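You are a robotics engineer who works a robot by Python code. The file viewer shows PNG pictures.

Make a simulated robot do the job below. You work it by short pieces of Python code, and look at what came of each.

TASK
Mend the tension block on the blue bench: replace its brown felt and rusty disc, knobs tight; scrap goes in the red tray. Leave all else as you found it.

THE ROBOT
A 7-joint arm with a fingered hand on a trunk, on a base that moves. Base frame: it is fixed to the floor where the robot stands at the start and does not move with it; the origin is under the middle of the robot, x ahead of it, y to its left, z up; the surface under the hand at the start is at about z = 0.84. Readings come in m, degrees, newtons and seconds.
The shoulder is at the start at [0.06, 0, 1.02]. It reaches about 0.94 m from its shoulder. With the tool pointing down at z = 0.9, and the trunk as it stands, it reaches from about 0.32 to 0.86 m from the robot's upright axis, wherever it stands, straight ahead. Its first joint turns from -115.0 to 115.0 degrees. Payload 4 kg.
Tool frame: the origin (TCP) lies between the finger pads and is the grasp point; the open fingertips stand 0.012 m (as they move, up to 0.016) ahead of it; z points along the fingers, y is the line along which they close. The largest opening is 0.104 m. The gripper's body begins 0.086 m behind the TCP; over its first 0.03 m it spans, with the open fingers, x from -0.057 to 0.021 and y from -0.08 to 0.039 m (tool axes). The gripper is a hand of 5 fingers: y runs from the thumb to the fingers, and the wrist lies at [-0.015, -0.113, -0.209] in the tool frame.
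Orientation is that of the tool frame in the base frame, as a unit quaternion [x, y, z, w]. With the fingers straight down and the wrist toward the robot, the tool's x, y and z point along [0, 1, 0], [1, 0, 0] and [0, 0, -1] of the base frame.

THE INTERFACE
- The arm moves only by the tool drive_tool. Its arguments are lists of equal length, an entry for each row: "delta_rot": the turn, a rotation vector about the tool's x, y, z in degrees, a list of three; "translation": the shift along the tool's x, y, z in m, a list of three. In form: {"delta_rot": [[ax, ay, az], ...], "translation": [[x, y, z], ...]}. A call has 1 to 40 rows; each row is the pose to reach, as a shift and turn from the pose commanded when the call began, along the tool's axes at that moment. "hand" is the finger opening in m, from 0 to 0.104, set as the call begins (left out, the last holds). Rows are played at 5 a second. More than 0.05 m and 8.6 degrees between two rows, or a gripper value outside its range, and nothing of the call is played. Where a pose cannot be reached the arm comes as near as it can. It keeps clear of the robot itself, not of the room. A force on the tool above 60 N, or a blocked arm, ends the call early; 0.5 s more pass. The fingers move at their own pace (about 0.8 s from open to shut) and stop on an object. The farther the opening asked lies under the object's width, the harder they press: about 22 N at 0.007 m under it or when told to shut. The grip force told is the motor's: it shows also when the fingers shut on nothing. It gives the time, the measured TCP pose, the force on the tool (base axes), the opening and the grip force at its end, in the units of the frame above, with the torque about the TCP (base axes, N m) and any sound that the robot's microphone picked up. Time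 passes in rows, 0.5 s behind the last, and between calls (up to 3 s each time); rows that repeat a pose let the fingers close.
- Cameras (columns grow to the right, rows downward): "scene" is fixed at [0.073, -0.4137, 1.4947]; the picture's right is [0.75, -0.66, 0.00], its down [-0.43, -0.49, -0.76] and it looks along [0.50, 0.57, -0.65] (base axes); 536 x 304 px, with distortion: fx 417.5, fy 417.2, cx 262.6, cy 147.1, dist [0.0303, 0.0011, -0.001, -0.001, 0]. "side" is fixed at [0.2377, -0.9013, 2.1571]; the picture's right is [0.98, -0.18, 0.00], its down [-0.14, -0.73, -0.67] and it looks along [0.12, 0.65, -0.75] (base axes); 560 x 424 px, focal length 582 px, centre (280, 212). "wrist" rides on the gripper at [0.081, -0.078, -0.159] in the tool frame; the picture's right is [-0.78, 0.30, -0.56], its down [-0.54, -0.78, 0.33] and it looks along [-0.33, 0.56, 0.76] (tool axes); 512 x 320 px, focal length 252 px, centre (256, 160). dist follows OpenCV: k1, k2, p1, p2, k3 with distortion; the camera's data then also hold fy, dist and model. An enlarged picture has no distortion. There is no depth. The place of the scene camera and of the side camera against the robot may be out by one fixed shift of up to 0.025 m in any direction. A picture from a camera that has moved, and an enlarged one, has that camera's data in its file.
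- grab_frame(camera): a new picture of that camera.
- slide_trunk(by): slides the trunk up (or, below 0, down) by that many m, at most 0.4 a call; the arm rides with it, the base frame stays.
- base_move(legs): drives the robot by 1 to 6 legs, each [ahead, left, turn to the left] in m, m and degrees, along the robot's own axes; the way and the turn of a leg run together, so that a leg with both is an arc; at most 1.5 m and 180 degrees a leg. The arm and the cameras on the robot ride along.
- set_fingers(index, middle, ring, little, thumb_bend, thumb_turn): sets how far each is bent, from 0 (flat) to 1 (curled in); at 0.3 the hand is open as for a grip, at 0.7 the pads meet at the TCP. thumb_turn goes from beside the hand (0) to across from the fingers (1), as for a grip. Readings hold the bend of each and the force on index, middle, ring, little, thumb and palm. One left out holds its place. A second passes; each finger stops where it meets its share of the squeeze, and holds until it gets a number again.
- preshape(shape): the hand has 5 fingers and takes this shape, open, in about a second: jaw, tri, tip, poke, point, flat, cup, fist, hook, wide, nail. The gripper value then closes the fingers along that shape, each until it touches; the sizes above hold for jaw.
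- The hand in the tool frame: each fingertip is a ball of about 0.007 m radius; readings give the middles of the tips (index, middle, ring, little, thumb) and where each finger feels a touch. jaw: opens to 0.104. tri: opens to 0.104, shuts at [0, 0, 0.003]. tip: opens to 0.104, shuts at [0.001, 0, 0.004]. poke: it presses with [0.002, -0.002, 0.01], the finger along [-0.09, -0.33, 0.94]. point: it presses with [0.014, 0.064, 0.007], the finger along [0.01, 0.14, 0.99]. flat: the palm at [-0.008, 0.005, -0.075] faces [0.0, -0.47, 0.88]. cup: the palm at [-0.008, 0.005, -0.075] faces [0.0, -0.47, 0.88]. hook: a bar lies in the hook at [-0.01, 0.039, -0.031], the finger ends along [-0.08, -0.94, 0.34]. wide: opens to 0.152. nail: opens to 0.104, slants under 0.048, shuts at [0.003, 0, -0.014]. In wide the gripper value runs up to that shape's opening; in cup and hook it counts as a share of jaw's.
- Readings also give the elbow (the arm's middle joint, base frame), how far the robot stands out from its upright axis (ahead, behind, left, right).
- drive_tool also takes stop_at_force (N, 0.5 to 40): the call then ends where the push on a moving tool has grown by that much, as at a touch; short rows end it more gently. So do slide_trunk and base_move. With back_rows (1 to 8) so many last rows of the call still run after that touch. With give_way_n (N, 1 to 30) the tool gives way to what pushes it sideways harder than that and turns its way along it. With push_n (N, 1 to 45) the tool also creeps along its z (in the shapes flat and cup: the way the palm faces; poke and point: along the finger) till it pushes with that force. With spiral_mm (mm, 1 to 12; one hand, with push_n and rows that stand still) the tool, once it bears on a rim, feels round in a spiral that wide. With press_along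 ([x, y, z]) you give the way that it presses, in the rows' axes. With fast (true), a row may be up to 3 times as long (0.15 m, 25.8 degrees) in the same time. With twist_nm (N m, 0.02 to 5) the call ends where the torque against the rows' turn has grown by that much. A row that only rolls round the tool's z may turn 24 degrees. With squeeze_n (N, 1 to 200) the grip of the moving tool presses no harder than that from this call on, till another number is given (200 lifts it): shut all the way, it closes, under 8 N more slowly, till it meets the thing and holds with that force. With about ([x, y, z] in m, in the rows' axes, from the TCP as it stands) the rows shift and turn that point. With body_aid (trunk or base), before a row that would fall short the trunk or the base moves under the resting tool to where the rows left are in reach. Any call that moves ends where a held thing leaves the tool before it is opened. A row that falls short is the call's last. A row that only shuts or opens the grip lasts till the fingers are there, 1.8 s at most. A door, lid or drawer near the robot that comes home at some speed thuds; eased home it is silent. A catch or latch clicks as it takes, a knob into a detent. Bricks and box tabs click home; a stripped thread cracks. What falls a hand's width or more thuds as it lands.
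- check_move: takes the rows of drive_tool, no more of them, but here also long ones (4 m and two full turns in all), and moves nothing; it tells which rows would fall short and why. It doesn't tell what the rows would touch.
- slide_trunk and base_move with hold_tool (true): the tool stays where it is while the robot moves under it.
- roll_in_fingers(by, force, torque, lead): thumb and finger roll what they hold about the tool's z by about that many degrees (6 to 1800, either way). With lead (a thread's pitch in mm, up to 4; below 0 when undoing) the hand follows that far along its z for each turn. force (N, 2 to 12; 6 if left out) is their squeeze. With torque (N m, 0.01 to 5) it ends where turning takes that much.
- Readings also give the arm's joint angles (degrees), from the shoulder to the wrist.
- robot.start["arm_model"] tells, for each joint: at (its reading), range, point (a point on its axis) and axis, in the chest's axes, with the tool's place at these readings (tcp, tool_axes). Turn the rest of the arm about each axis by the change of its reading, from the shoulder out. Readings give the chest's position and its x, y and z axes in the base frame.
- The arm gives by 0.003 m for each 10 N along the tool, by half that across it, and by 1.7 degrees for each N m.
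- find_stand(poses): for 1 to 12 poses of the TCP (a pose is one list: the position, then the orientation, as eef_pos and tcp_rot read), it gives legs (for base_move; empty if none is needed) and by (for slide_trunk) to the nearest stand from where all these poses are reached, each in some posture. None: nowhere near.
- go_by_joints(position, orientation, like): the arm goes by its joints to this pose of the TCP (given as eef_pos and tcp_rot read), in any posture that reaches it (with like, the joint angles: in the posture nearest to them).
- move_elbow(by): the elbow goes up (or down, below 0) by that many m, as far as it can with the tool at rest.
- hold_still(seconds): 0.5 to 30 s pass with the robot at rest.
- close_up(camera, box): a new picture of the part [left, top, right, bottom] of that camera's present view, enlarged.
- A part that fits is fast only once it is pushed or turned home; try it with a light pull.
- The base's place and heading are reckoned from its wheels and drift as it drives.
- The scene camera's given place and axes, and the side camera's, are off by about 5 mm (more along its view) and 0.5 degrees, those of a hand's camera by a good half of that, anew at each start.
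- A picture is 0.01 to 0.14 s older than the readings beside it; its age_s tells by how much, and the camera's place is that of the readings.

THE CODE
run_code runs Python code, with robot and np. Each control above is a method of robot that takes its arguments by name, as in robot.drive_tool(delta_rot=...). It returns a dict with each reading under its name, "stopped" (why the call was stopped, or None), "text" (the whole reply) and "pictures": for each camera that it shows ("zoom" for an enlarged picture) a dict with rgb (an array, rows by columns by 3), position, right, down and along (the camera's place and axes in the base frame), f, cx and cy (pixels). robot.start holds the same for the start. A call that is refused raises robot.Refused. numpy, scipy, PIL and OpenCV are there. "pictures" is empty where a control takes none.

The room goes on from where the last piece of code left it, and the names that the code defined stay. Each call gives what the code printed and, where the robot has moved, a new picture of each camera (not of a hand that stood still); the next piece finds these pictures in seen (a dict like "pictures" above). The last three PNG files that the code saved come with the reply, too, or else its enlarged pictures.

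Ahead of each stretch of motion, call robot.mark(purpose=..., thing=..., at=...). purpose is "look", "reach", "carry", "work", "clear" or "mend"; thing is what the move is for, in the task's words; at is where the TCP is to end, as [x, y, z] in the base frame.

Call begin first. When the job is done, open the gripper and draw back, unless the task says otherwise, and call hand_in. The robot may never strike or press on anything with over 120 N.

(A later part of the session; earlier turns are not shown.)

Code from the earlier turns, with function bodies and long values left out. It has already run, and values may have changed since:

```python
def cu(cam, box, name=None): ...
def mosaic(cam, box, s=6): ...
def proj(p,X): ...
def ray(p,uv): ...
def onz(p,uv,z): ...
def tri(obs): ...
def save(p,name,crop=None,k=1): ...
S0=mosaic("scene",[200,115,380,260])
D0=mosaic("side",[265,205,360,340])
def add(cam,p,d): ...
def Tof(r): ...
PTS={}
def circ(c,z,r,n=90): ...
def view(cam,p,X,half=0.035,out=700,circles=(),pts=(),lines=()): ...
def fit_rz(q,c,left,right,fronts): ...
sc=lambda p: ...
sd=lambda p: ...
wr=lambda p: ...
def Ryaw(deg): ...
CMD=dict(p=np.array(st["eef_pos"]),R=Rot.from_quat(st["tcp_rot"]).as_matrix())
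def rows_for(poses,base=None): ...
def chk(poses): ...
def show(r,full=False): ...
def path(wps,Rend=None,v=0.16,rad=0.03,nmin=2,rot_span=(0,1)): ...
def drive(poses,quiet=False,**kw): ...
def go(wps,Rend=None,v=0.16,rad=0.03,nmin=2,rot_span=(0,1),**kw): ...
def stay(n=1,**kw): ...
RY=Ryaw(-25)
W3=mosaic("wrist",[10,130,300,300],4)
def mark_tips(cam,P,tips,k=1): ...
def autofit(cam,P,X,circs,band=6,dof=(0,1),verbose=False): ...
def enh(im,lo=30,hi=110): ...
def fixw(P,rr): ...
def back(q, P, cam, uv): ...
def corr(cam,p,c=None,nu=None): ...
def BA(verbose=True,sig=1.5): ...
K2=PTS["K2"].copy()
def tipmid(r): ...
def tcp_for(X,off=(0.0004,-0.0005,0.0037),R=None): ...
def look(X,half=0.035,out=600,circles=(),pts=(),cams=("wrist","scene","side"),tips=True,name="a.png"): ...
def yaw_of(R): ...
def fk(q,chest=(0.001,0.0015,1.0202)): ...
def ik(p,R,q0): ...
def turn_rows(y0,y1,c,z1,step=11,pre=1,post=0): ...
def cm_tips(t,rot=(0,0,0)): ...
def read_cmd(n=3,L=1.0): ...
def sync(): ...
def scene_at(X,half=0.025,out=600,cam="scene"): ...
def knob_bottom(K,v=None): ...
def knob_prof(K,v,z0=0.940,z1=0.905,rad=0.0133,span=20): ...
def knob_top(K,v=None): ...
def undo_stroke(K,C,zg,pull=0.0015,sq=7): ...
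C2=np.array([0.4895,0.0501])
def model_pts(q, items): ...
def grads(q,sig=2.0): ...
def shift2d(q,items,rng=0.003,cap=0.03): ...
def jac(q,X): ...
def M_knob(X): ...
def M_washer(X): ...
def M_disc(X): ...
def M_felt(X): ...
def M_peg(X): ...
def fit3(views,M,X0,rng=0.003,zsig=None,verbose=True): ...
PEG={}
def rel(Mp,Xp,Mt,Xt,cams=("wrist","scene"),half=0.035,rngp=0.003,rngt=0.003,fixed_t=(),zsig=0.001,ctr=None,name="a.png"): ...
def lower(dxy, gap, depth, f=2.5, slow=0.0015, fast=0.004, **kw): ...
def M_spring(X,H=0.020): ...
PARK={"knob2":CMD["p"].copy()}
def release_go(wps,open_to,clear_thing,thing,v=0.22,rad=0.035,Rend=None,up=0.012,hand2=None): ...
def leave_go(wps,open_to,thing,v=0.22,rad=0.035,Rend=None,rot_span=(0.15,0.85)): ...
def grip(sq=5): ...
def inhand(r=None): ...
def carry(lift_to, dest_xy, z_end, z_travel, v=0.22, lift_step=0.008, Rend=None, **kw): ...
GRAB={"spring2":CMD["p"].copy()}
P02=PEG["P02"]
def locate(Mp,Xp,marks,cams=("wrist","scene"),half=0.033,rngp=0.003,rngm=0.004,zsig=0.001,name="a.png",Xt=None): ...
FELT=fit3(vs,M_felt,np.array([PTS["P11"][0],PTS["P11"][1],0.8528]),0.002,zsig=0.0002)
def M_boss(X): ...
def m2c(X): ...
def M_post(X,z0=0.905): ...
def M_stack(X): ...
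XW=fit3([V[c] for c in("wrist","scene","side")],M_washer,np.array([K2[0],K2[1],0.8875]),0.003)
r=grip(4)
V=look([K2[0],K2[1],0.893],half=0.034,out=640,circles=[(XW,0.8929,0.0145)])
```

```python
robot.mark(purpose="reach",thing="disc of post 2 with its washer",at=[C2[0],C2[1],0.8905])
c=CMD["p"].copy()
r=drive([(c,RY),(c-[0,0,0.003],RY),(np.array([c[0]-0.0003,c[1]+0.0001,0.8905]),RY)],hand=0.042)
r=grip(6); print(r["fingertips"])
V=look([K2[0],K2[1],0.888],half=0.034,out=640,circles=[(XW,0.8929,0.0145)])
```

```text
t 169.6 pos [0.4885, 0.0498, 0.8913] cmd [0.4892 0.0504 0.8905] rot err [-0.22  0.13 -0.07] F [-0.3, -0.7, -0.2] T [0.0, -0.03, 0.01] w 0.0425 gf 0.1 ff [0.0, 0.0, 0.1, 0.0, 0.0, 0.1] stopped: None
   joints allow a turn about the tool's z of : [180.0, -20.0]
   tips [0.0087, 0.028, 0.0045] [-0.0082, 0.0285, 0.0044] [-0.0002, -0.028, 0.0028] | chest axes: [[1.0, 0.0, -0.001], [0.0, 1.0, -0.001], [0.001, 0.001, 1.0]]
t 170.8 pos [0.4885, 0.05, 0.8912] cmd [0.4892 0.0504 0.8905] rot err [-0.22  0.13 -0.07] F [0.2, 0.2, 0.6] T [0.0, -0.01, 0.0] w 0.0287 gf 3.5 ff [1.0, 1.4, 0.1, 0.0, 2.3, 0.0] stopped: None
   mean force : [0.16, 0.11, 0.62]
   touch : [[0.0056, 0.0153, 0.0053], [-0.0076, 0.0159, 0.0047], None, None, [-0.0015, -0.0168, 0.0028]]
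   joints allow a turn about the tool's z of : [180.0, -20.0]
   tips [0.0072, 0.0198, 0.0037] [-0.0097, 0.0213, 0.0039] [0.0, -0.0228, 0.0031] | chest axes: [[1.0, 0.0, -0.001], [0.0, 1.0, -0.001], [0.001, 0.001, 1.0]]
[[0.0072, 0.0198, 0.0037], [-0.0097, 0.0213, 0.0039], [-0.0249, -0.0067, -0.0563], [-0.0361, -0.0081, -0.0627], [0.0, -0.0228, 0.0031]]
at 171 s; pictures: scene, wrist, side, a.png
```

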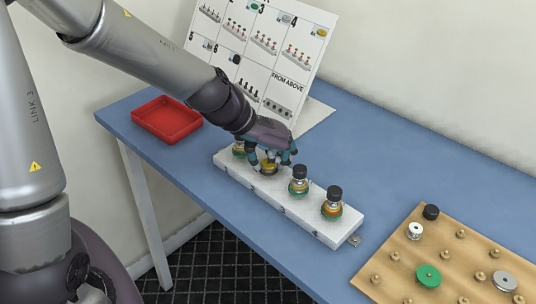

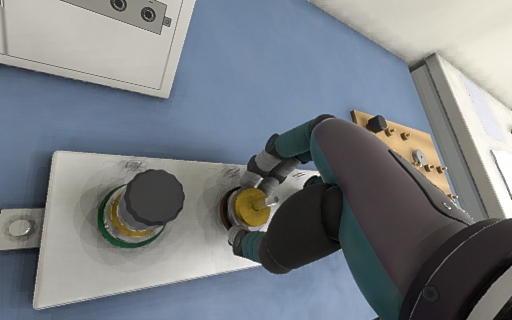

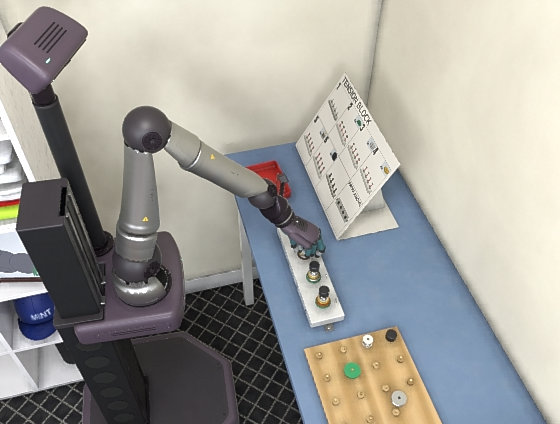

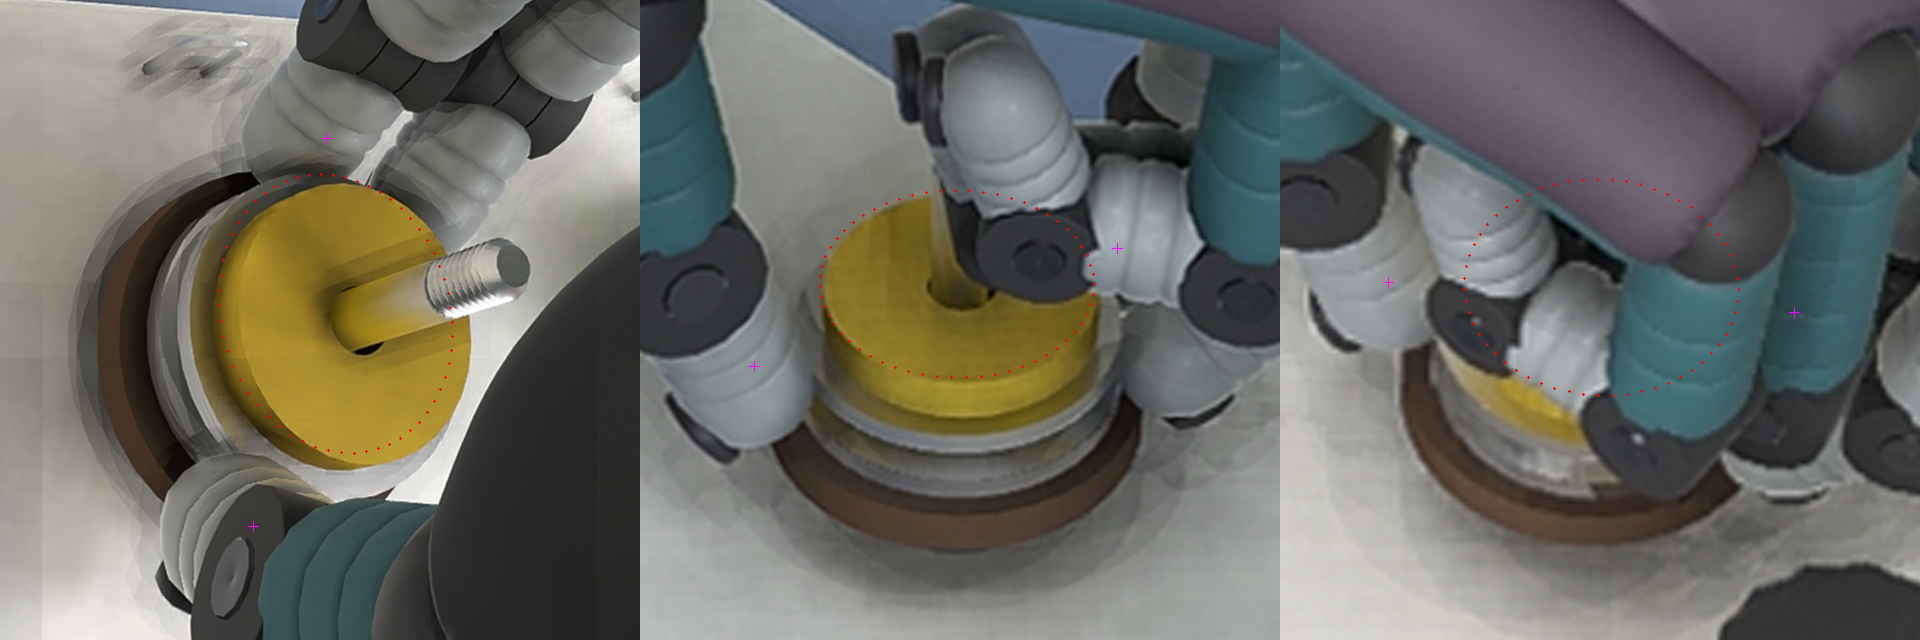

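```python
GRAB["disc2"]=CMD["p"].copy()
P01=PEG["P01"]; d=m2c(P01)-(RY@np.array([-0.0005,-0.0005,0]))[:2]
robot.mark(purpose="carry",thing="disc of post 2 with its washer",at=[d[0],d[1],0.8663])
r=carry(0.937,d,0.8813,(0.98,0.955),v=0.18,lift_step=0.007,squeeze_n=8); print(r["fingertips"])
def M_dw(X): x,y,z=X; return [(x,y,z,0.0172,"front"),(x,y,z+0.002,0.0172,"front"),(x,y,z+0.007,0.0172,"front"),(x,y,z+0.009,0.0172,"wide")]
X,V=locate(M_dw,[P01[0],P01[1],0.868],[(M_peg,PEG["P00"],0.022),(M_spring,[P02[0],P02[1],0.8528],0.035)],Xt=P01)
```

```text
t 176.4 pos [0.524, -0.2366, 0.8808] cmd [ 0.5234 -0.2367  0.8813] rot err [ 0.04  0.16 -0.07] F [0.2, 0.8, 0.4] T [0.0, 0.04, 0.01] w 0.027 gf 7.9 ff [3.3, 3.9, 0.0, 0.1, 7.3, 0.0] stopped: None
   touch : [[0.0059, 0.0142, 0.0032], [-0.0076, 0.0149, 0.0036], None, None, [-0.0011, -0.0176, 0.0027]]
   joints allow a turn about the tool's z of : [190.0, -190.0]
   tips [0.0077, 0.0189, 0.0037] [-0.0088, 0.0199, 0.0041] [0.0001, -0.0228, 0.0033] | chest axes: [[1.0, 0.0, -0.0012], [0.0, 1.0, 0.0001], [0.0012, -0.0001, 1.0]]
[[0.0077, 0.0189, 0.0037], [-0.0088, 0.0199, 0.0041], [-0.0249, -0.0045, -0.0662], [-0.0369, -0.0043, -0.0713], [0.0001, -0.0228, 0.0033]]
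   mark [ 0.4622 -0.2448  0.8601] [-0.93 -0.96] 0.65
   mark [ 0.5872 -0.2349  0.8528] [-1.56 -1.44] 0.95
   world minus map, as the wrist sees it, mm [1.05 1.67 0.47] resid [-0.28  0.02  0.29 -0.01]
   fit [ 0.5229 -0.2408  0.8689] scores [0.63, 0.54] resid mm [ 0.06 -0.14 -0.13  0.11  0.18]
   minus target mm [-1.81 -0.9   8.87]
at 176 s; pictures: scene, wrist, side, a.png
```

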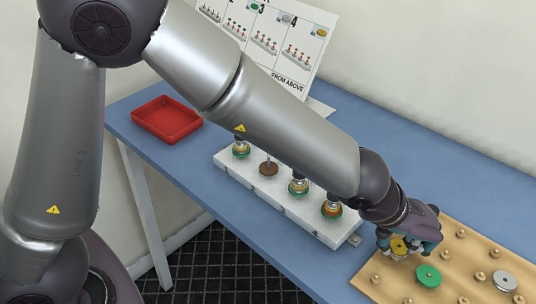

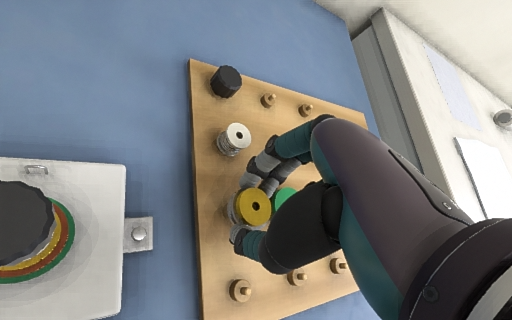

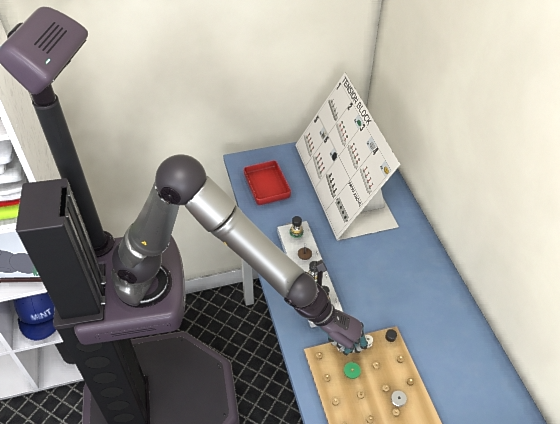

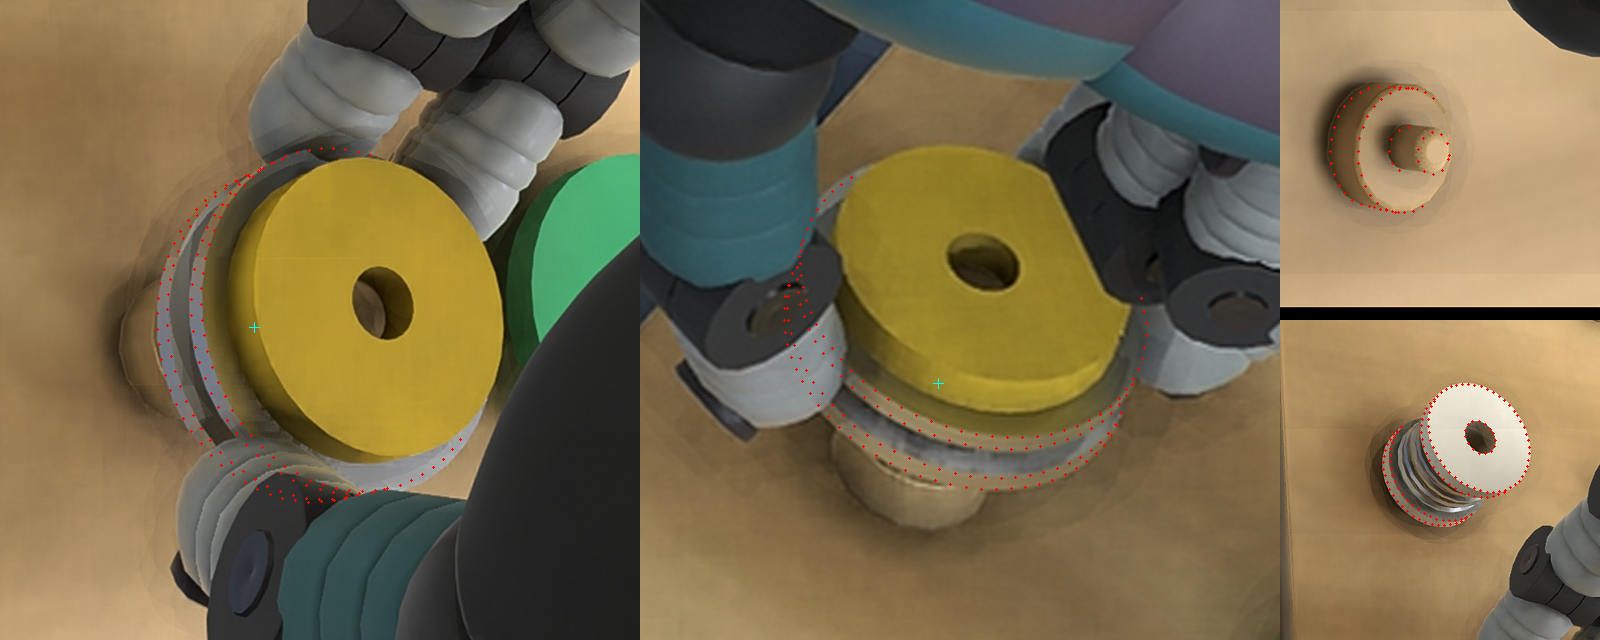

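```python
XW2=fit3([V["wrist"],V["scene"]],M_washer,X+[0,0,0.009],0.003,zsig=0.001); print(((XW2-X)*1000).round(2))
r=lower((0.0016,0.0008),0.0087,0.0069)
V=look([P01[0],P01[1],0.86],half=0.034,out=640,circles=[(P01,0.8668,0.0145),(P01,0.8528,0.0172)],cams=("wrist","scene"),tips=False)
```

```text
fit [ 0.5231 -0.2407  0.8782] scores [0.96, 0.76] resid mm [ 0.06 -0.11 -0.11  0.08  0.07]
[0.15 0.1  9.36]
t 178.5 pos [0.5244, -0.236, 0.865] cmd [ 0.525  -0.2359  0.8657] rot err [ 0.04  0.16 -0.07] F [-0.5, 0.0, -0.6] T [0.0, -0.03, 0.0] w 0.0272 gf 7.7 ff [3.3, 4.0, 0.0, 0.0, 7.4, 0.0] stopped: None
   touch : [[0.0062, 0.0135, 0.0033], [-0.0076, 0.0153, 0.0038], None, None, [-0.0011, -0.0175, 0.0031]]
   joints allow a turn about the tool's z of : [190.0, -190.0]
   tips [0.0077, 0.0189, 0.0037] [-0.0088, 0.0199, 0.0041] [0.0001, -0.0228, 0.0033] | chest axes: [[1.0, 0.0, -0.0013], [0.0, 1.0, 0.0001], [0.0013, -0.0001, 1.0]]
at 179 s; pictures: scene, wrist, side, a.png
```

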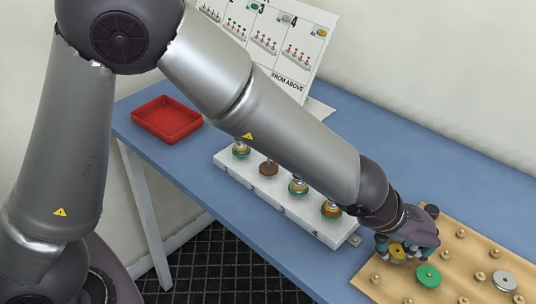

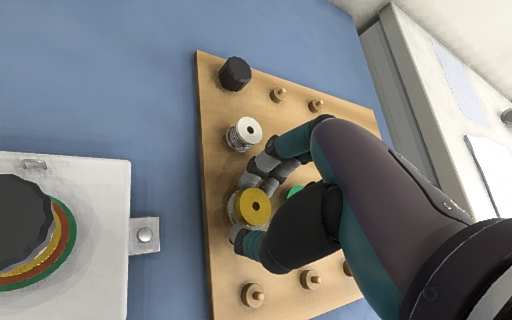

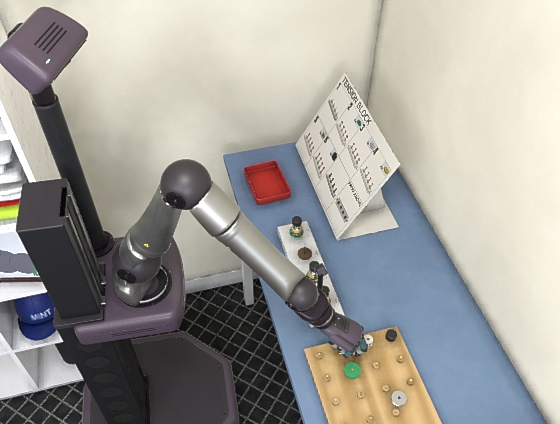

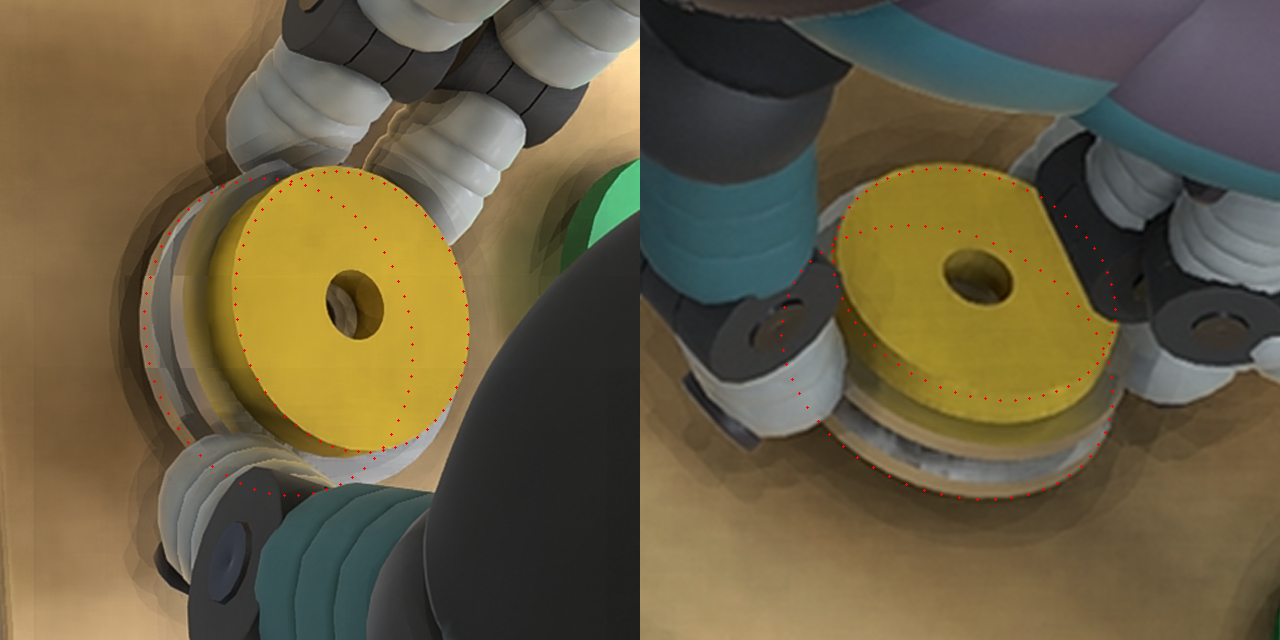

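```python
PARK["disc2"]=CMD["p"].copy()
a=view("scene",S0,[K2[0],K2[1],0.888],0.034,640); b=view("side",D0,[K2[0],K2[1],0.888],0.034,640)
for nm,u,w in(("little PIP cap",(597,293),(358,438)),("little DIP cap",(398,258),(196,322))):
    X,e=tri([(a,u),(b,w)]); print(nm,np.round(e,4),(RY.T@(X-np.array([0.4892,0.0504,0.8905]))).round(4))
legs=[tri([(sc(S0),(489,302)),(wr(W3),(785,241))]),tri([(sc(S0),(472,287)),(wr(W3),(746,242))])]
print(legs)
for yaw in(-25,-30,-35,-40,-45,-60):
    R=Ryaw(yaw); o=np.array([0.4892,0.0504,0.8803])
    print(yaw,"leg",(R.T@(legs[0][0]-o)).round(4),"knob3",(R.T@(PTS["K3"]-o)).round(4),"knob1",(R.T@(PTS["K1"]-o)).round(4))
```

```text
little PIP cap [0.0004 0.0004] [-0.0478  0.0131 -0.0413]
little DIP cap [0.0008 0.0008] [-0.0406 -0.0055 -0.0449]
[(array([0.52471539, 0.04753734, 0.86495204]), [0.0008780430675997803, 0.0008780430675998015]), (array([0.52479311, 0.05794951, 0.86399098]), [0.0003725574290435263, 0.00037255742904375065])]
-25 leg [0.0124 0.0334 0.0153] knob3 [-0.0694  0.0394 -0.0506] knob1 [ 0.0699 -0.0402 -0.0507]
-30 leg [0.0153 0.0322 0.0153] knob3 [-0.0657  0.0453 -0.0506] knob1 [ 0.0661 -0.0462 -0.0507]
-35 leg [0.018  0.0307 0.0153] knob3 [-0.0615  0.0509 -0.0506] knob1 [ 0.0618 -0.0517 -0.0507]
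-40 leg [0.0206 0.029  0.0153] knob3 [-0.0568  0.056  -0.0506] knob1 [ 0.0571 -0.0569 -0.0507]
-45 leg [0.0231 0.0271 0.0153] knob3 [-0.0517  0.0608 -0.0506] knob1 [ 0.0519 -0.0617 -0.0507]
-60 leg [0.0293 0.0202 0.0153] knob3 [-0.0342  0.0721 -0.0506] knob1 [ 0.0342 -0.073  -0.0507]
at 179 s; pictures: none, as the robot has not moved
```

```python
RF=Ryaw(-42); c=CMD["p"].copy()
robot.mark(purpose="reach",thing="brown felt",at=[0.4892,0.0504,0.8805])
r=drive([(c,RY)]+path([[c[0],c[1],0.965],[0.4892,0.0504,0.985],[0.4892,0.0504,0.8805]],RF,0.2,0.035,rot_span=(0.2,0.7)),hand=0.048); print(r["fingertips"])
V=look([K2[0],K2[1],0.882],half=0.04,out=640,circles=[(XW,0.8789,0.020)])
```

```text
t 184.4 pos [0.4896, 0.0504, 0.8798] cmd [0.4892 0.0504 0.8805] rot err [ 0.1   0.05 -0.1 ] F [0.7, -0.5, -0.5] T [0.0, 0.02, -0.01] w 0.0486 gf 0.1 ff [0.0, 0.1, 0.0, 0.0, 0.0, 0.0] stopped: None
   joints allow a turn about the tool's z of : [160.0, -40.0]
   tips [0.0098, 0.0307, 0.0042] [-0.0093, 0.0304, 0.0044] [-0.0003, -0.031, 0.0028] | chest axes: [[1.0, 0.0, -0.001], [0.0, 1.0, -0.0011], [0.001, 0.0011, 1.0]]
[[0.0098, 0.0307, 0.0042], [-0.0093, 0.0304, 0.0044], [-0.0253, -0.0073, -0.0555], [-0.0358, -0.0074, -0.0619], [-0.0003, -0.031, 0.0028]]
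at 184 s; pictures: scene, wrist, side, a.png
```

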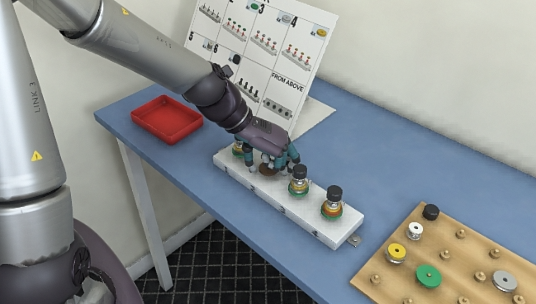

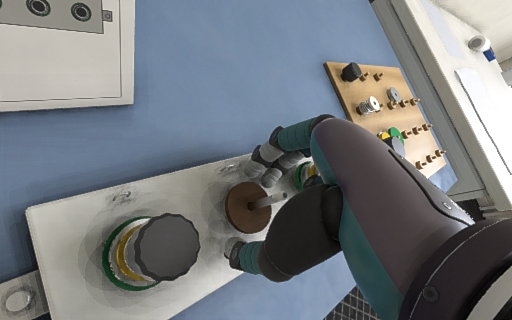

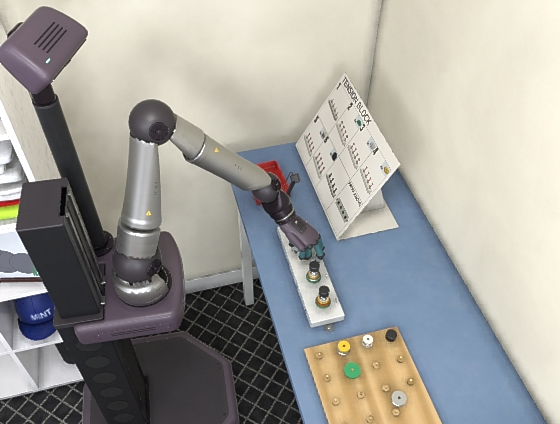

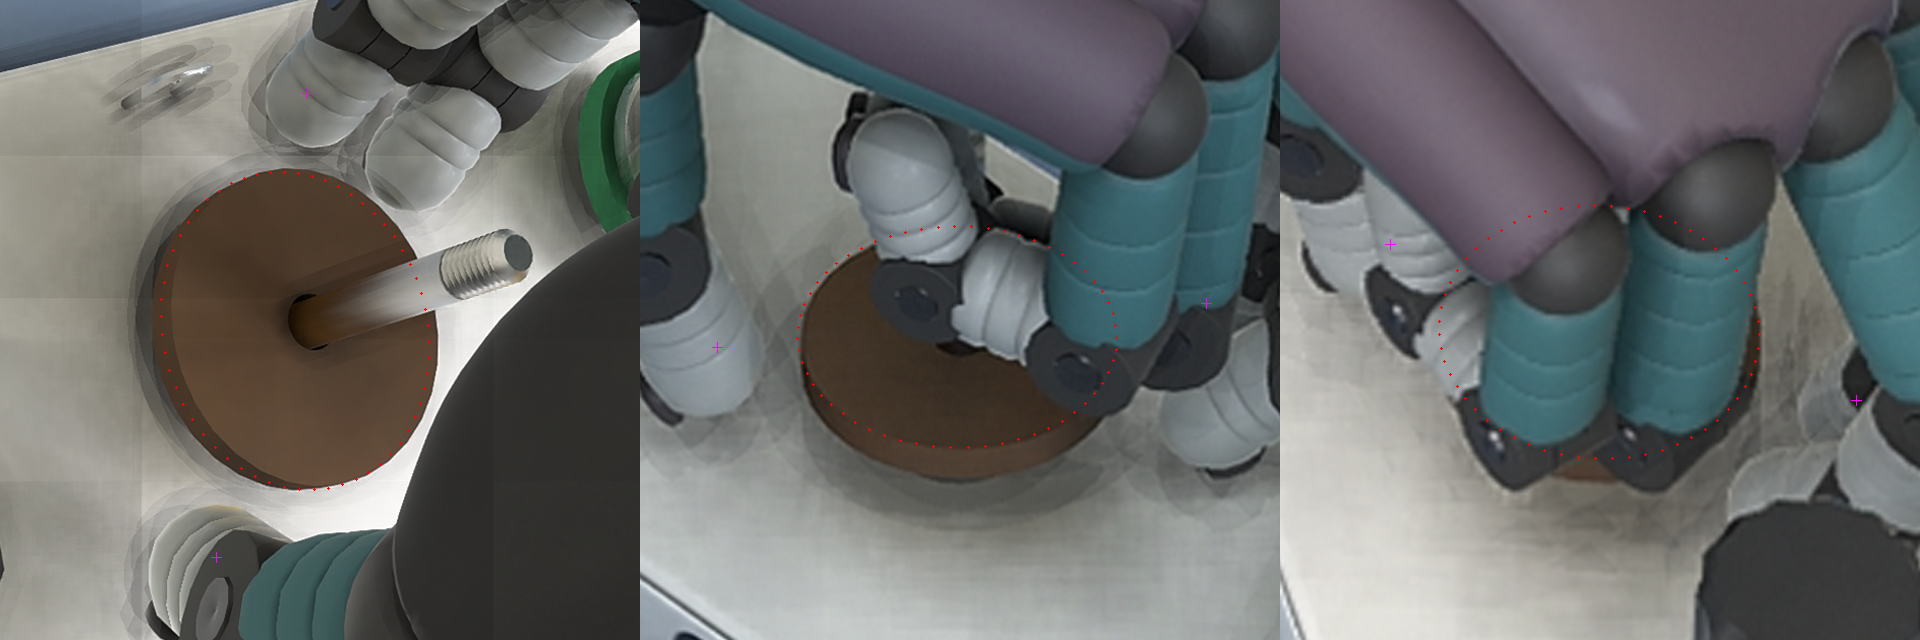

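```python
r=grip(6); print(r["fingertips"])
V=look([K2[0],K2[1],0.882],half=0.04,out=640,circles=[(XW,0.8789,0.020)],cams=("wrist","scene"))
```

```text
t 186.1 pos [0.4896, 0.0503, 0.8798] cmd [0.4892 0.0504 0.8805] rot err [ 0.06  0.15 -0.1 ] F [0.3, -0.3, 0.0] T [0.0, -0.01, -0.01] w 0.0322 gf 5.8 ff [3.6, 2.3, 0.0, 0.0, 5.7, 0.0] stopped: None
   mean force : [0.13, -0.21, 0.06]
   touch : [[0.008, 0.0167, 0.004], [-0.0069, 0.0171, 0.0033], None, None, [0.0003, -0.0199, 0.003]]
   joints allow a turn about the tool's z of : [160.0, -40.0]
   tips [0.0089, 0.0218, 0.0033] [-0.0092, 0.0221, 0.004] [-0.0001, -0.0253, 0.0034] | chest axes: [[1.0, 0.0, -0.001], [0.0, 1.0, -0.0011], [0.001, 0.0011, 1.0]]
[[0.0089, 0.0218, 0.0033], [-0.0092, 0.0221, 0.004], [-0.0248, -0.0074, -0.0623], [-0.0361, -0.0082, -0.0671], [-0.0001, -0.0253, 0.0034]]
at 186 s; pictures: scene, wrist, side, a.png
```

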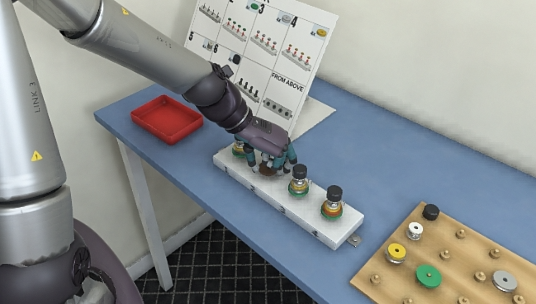

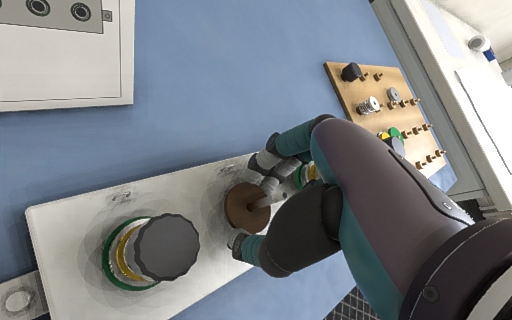

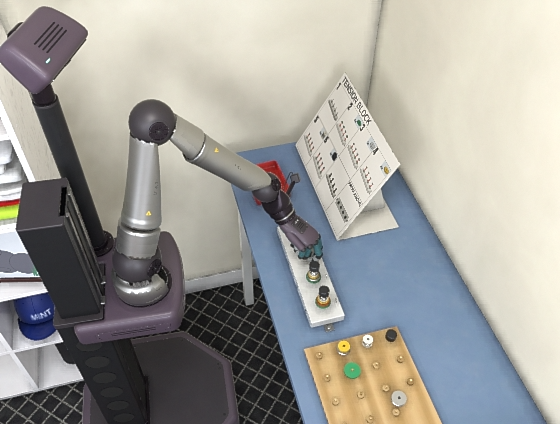

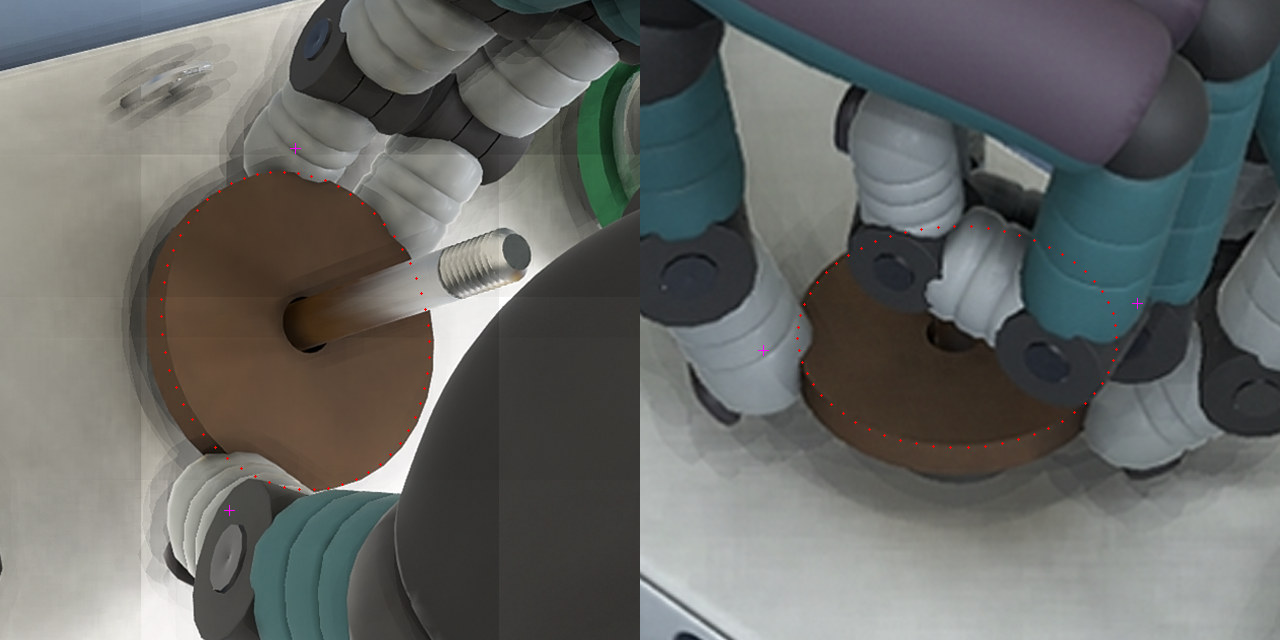

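```python
GRAB["felt"]=CMD["p"].copy()
robot.mark(purpose="carry",thing="brown felt",at=[0.444,0.335,0.864])
r=carry(0.932,(0.444,0.335),0.864,(0.99,0.97),v=0.22,lift_step=0.009,Rend=Ryaw(0)); print(r["fingertips"],r["joint angles"])
V=look([0.444,0.335,0.86],half=0.07,out=640,cams=("wrist","scene","side"))
```

```text
t 190.9 pos [0.4434, 0.3345, 0.8647] cmd [0.444 0.335 0.864] rot err [ 0.08  0.08 -0.08] F [0.2, 0.1, 0.5] T [0.01, -0.02, -0.02] w 0.0304 gf 5.8 ff [3.5, 2.0, 0.1, 0.0, 5.6, 0.0] stopped: None
   touch : [[0.0082, 0.0164, 0.0038], [-0.0072, 0.0167, 0.0036], None, None, [-0.0004, -0.0207, 0.0026]]
   joints allow a turn about the tool's z of : [150.0, -240.0]
   tips [0.0089, 0.0218, 0.0033] [-0.0092, 0.0221, 0.004] [-0.0012, -0.0265, 0.0026] | chest axes: [[1.0, 0.0, -0.0009], [0.0, 1.0, -0.0018], [0.0009, 0.0018, 1.0]]
[[0.0089, 0.0218, 0.0033], [-0.0092, 0.0221, 0.004], [-0.025, -0.0041, -0.0657], [-0.0374, -0.0064, -0.07], [-0.0012, -0.0265, 0.0026]] [-64.6, 30.6, -18.8, 106.2, -44.0, 26.4, 87.4]
at 191 s; pictures: scene, wrist, side, a.png
```

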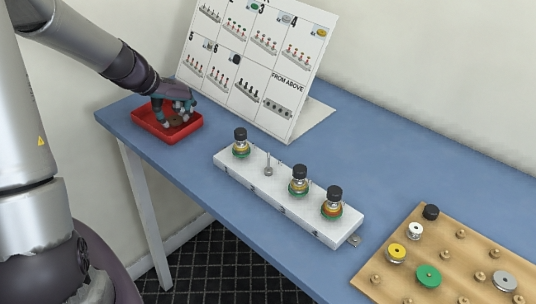

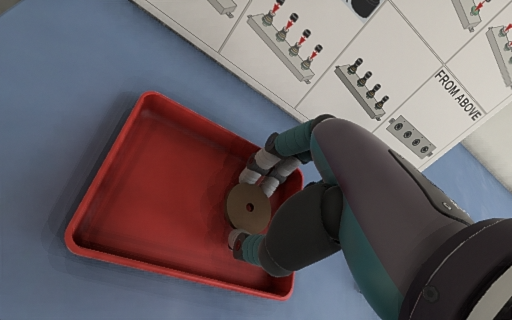

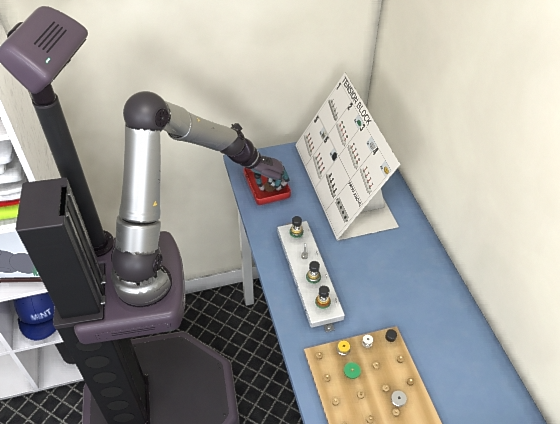

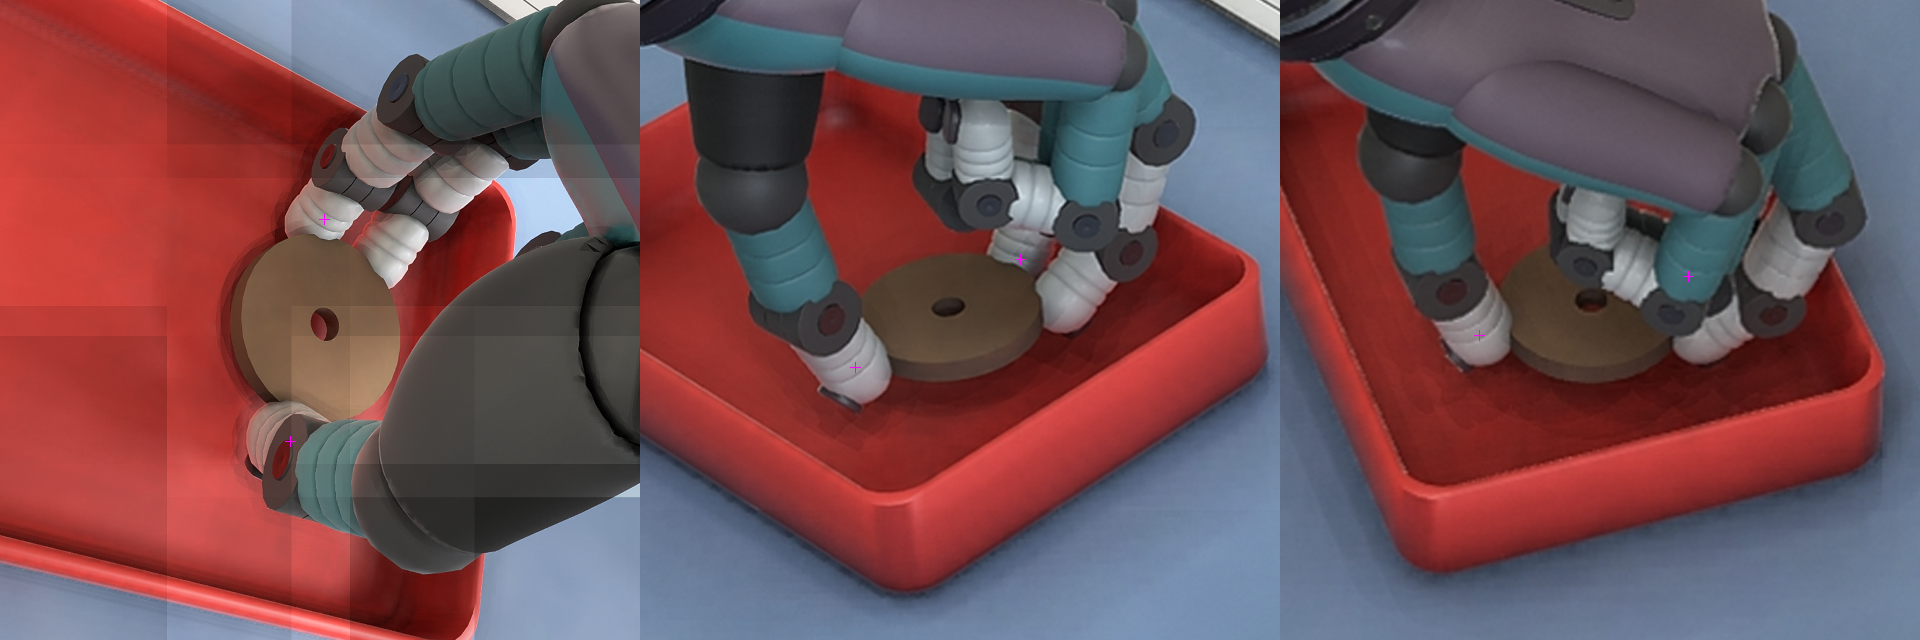

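```python
def M_post2(X):
    x,y,z=X; return [(x,y,z,0.0019,"back"),(x,y,z-0.002,0.0029,("sil",0.876)),(x,y,z-0.0462,0.009,"wide"),(x,y,z-0.0594,0.009,"front"),(x,y,z-0.0462,0.009,("sil",z-0.0594))]
vs=[scene_at([K2[0],K2[1],0.892],0.032,700),scene_at([K2[0],K2[1],0.892],0.032,700,"side")]
XP=fit3(vs,M_post2,np.array([K2[0],K2[1],0.920]),0.0015)
save(np.hstack([v["rgb"] for v in vs]),"b.png")
def m2c(X):
    u=np.clip((0.05-X[1])/0.28,0,1.15); return np.array([X[0]-0.0014*u,X[1]+0.0031*u])
g=m2c(FELT)+(RF@np.array([0,0.001,0]))[:2]; c=CMD["p"].copy()
robot.mark(purpose="clear",thing="brown felt",at=[c[0],c[1],0.90])
drive([(c,CMD["R"]),(c,CMD["R"]),(c+[0,0,0.008],CMD["R"])],hand=0.043,quiet=True)
robot.mark(purpose="reach",thing="new green felt",at=[g[0],g[1],0.8625])
r=go([[c[0],c[1],0.995],[g[0],g[1],0.975],[g[0],g[1],0.8625]],RF,v=0.28,rad=0.05,rot_span=(0.15,0.8),hand=0.048)
V=look(FELT+[0,0,0.005],half=0.04,out=640,circles=[(FELT,0.8579,0.020)])
```

```text
fit [0.489  0.051  0.9209] scores [0.73, 0.66] resid mm [-0.16 -0.23  0.06  0.27]
Traceback (most recent call last):
  File "code53", line 13, in <module>
    r=go([[c[0],c[1],0.995],[g[0],g[1],0.975],[g[0],g[1],0.8625]],RF,v=0.28,rad=0.05,rot_span=(0.15,0.8),hand=0.048)
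  File "code16", line 34, in go
    def go(wps,Rend=None,v=0.16,rad=0.03,nmin=2,rot_span=(0,1),**kw): return drive(path(wps,Rend,v,rad,nmin,rot_span),**kw)
                                                                             ~~~~~^^^^^^^^^^^^^^^^^^^^^^^^^^^^^^^^^^^^^^^^^
  File "code16", line 26, in drive
    r=robot.drive_tool(**rows_for(poses),**kw)
Refused: row 9 steps farther than a row can; nothing moved
at 193 s; pictures: scene, wrist, side, b.png
```

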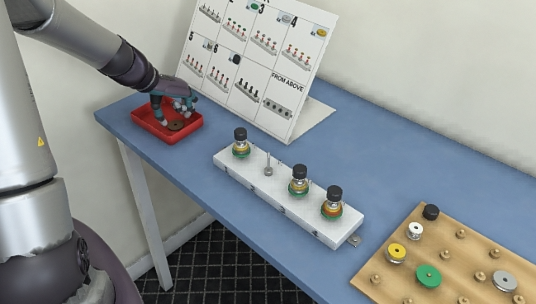

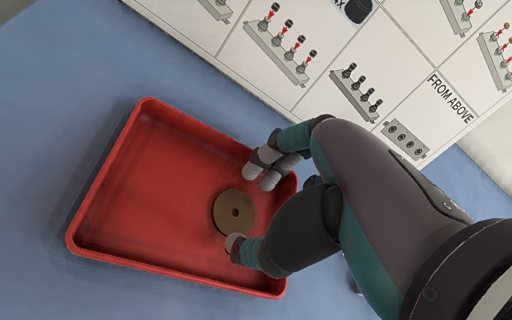

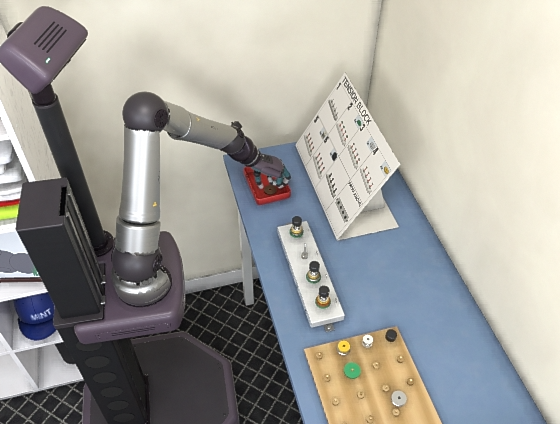

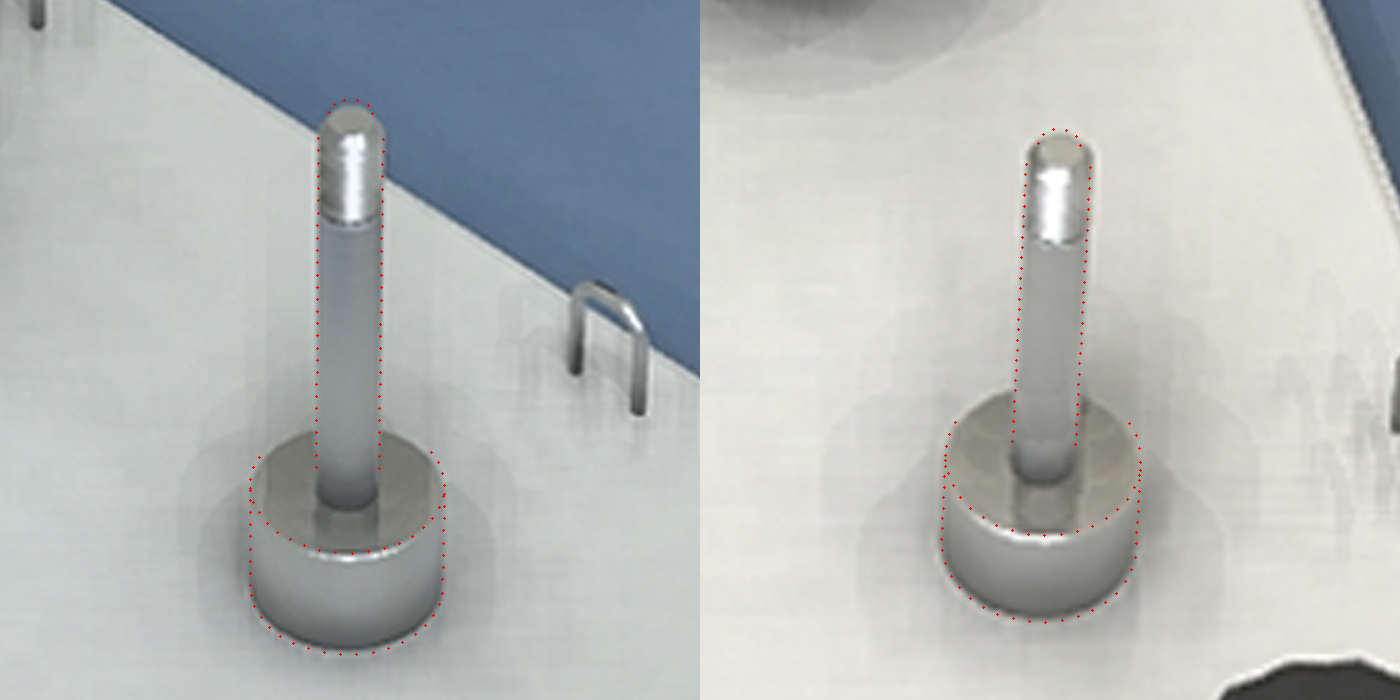

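```python
POST2=np.array([0.4890,0.0510,0.9205])
r=go([[c[0],c[1],0.995],[g[0],g[1],0.975],[g[0],g[1],0.8625]],RF,v=0.235,rad=0.05,rot_span=(0.15,0.8),hand=0.048)
V=look(FELT+[0,0,0.005],half=0.04,out=640,circles=[(FELT,0.8579,0.020)])
```

```text
t 199.3 pos [0.5293, -0.2975, 0.8616] cmd [ 0.529  -0.2973  0.8625] rot err [ 0.05 -0.1   0.41] F [-0.2, 0.1, 0.6] T [-0.01, 0.04, 0.0] w 0.0462 gf 0.1 ff [0.0, 0.0, 0.1, 0.0, 0.0, 0.1] stopped: None
   joints allow a turn about the tool's z of : [170.0, -190.0]
   tips [0.0081, 0.031, 0.0037] [-0.009, 0.031, 0.0036] [0.0006, -0.0322, 0.0031] | chest axes: [[1.0, 0.0, -0.0014], [0.0, 1.0, 0.0001], [0.0014, -0.0001, 1.0]]
at 199 s; pictures: scene, wrist, side, a.png
```

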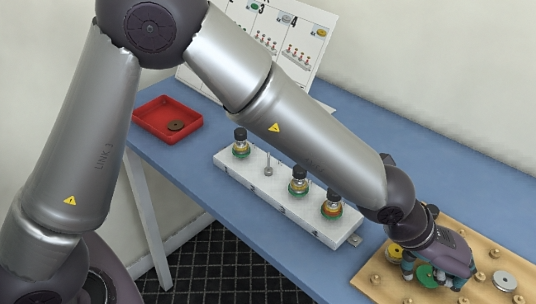

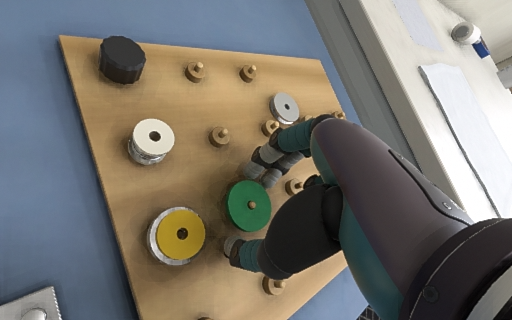

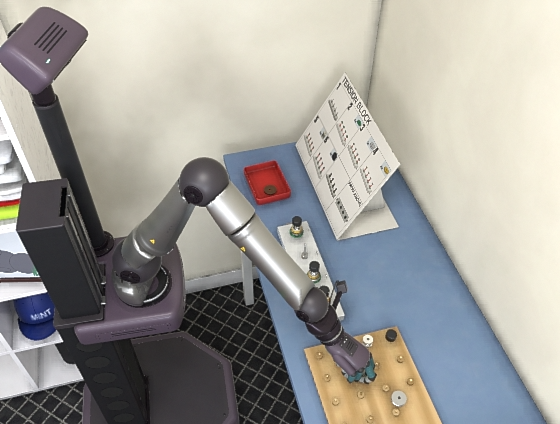

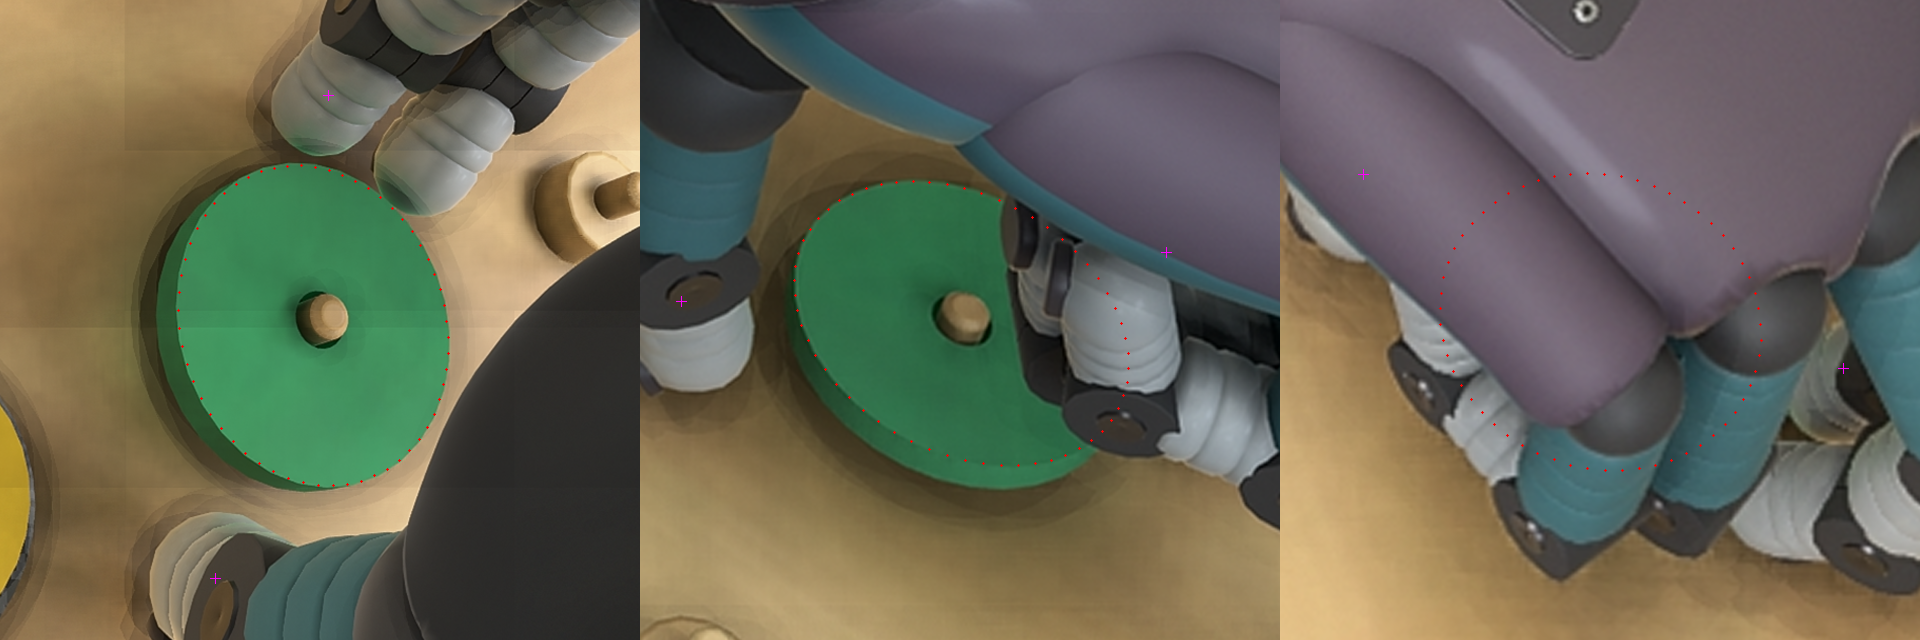

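```python
r=grip(6); print(r["fingertips"])
V=look(FELT+[0,0,0.005],half=0.04,out=640,circles=[(FELT,0.8579,0.020)],cams=("wrist","scene"))
```

```text
t 200.6 pos [0.5295, -0.2979, 0.8615] cmd [ 0.529  -0.2973  0.8625] rot err [ 0.05 -0.1   0.26] F [0.5, -0.1, 0.3] T [0.01, 0.02, 0.01] w 0.0327 gf 3.8 ff [3.1, 1.6, 0.1, 0.1, 3.8, 0.1] stopped: None
   mean force : [0.43, -0.3, 0.08]
   touch : [[0.0082, 0.018, 0.0038], [-0.0072, 0.0193, 0.004], None, None, [0.0016, -0.019, 0.0023]]
   joints allow a turn about the tool's z of : [170.0, -190.0]
   tips [0.0093, 0.0226, 0.0037] [-0.0097, 0.0234, 0.0036] [-0.0006, -0.0252, 0.0041] | chest axes: [[1.0, 0.0, -0.0015], [0.0, 1.0, 0.0002], [0.0015, -0.0002, 1.0]]
[[0.0093, 0.0226, 0.0037], [-0.0097, 0.0234, 0.0036], [-0.0244, -0.0068, -0.0591], [-0.0359, -0.0089, -0.0644], [-0.0006, -0.0252, 0.0041]]
at 201 s; pictures: scene, wrist, side, a.png
```

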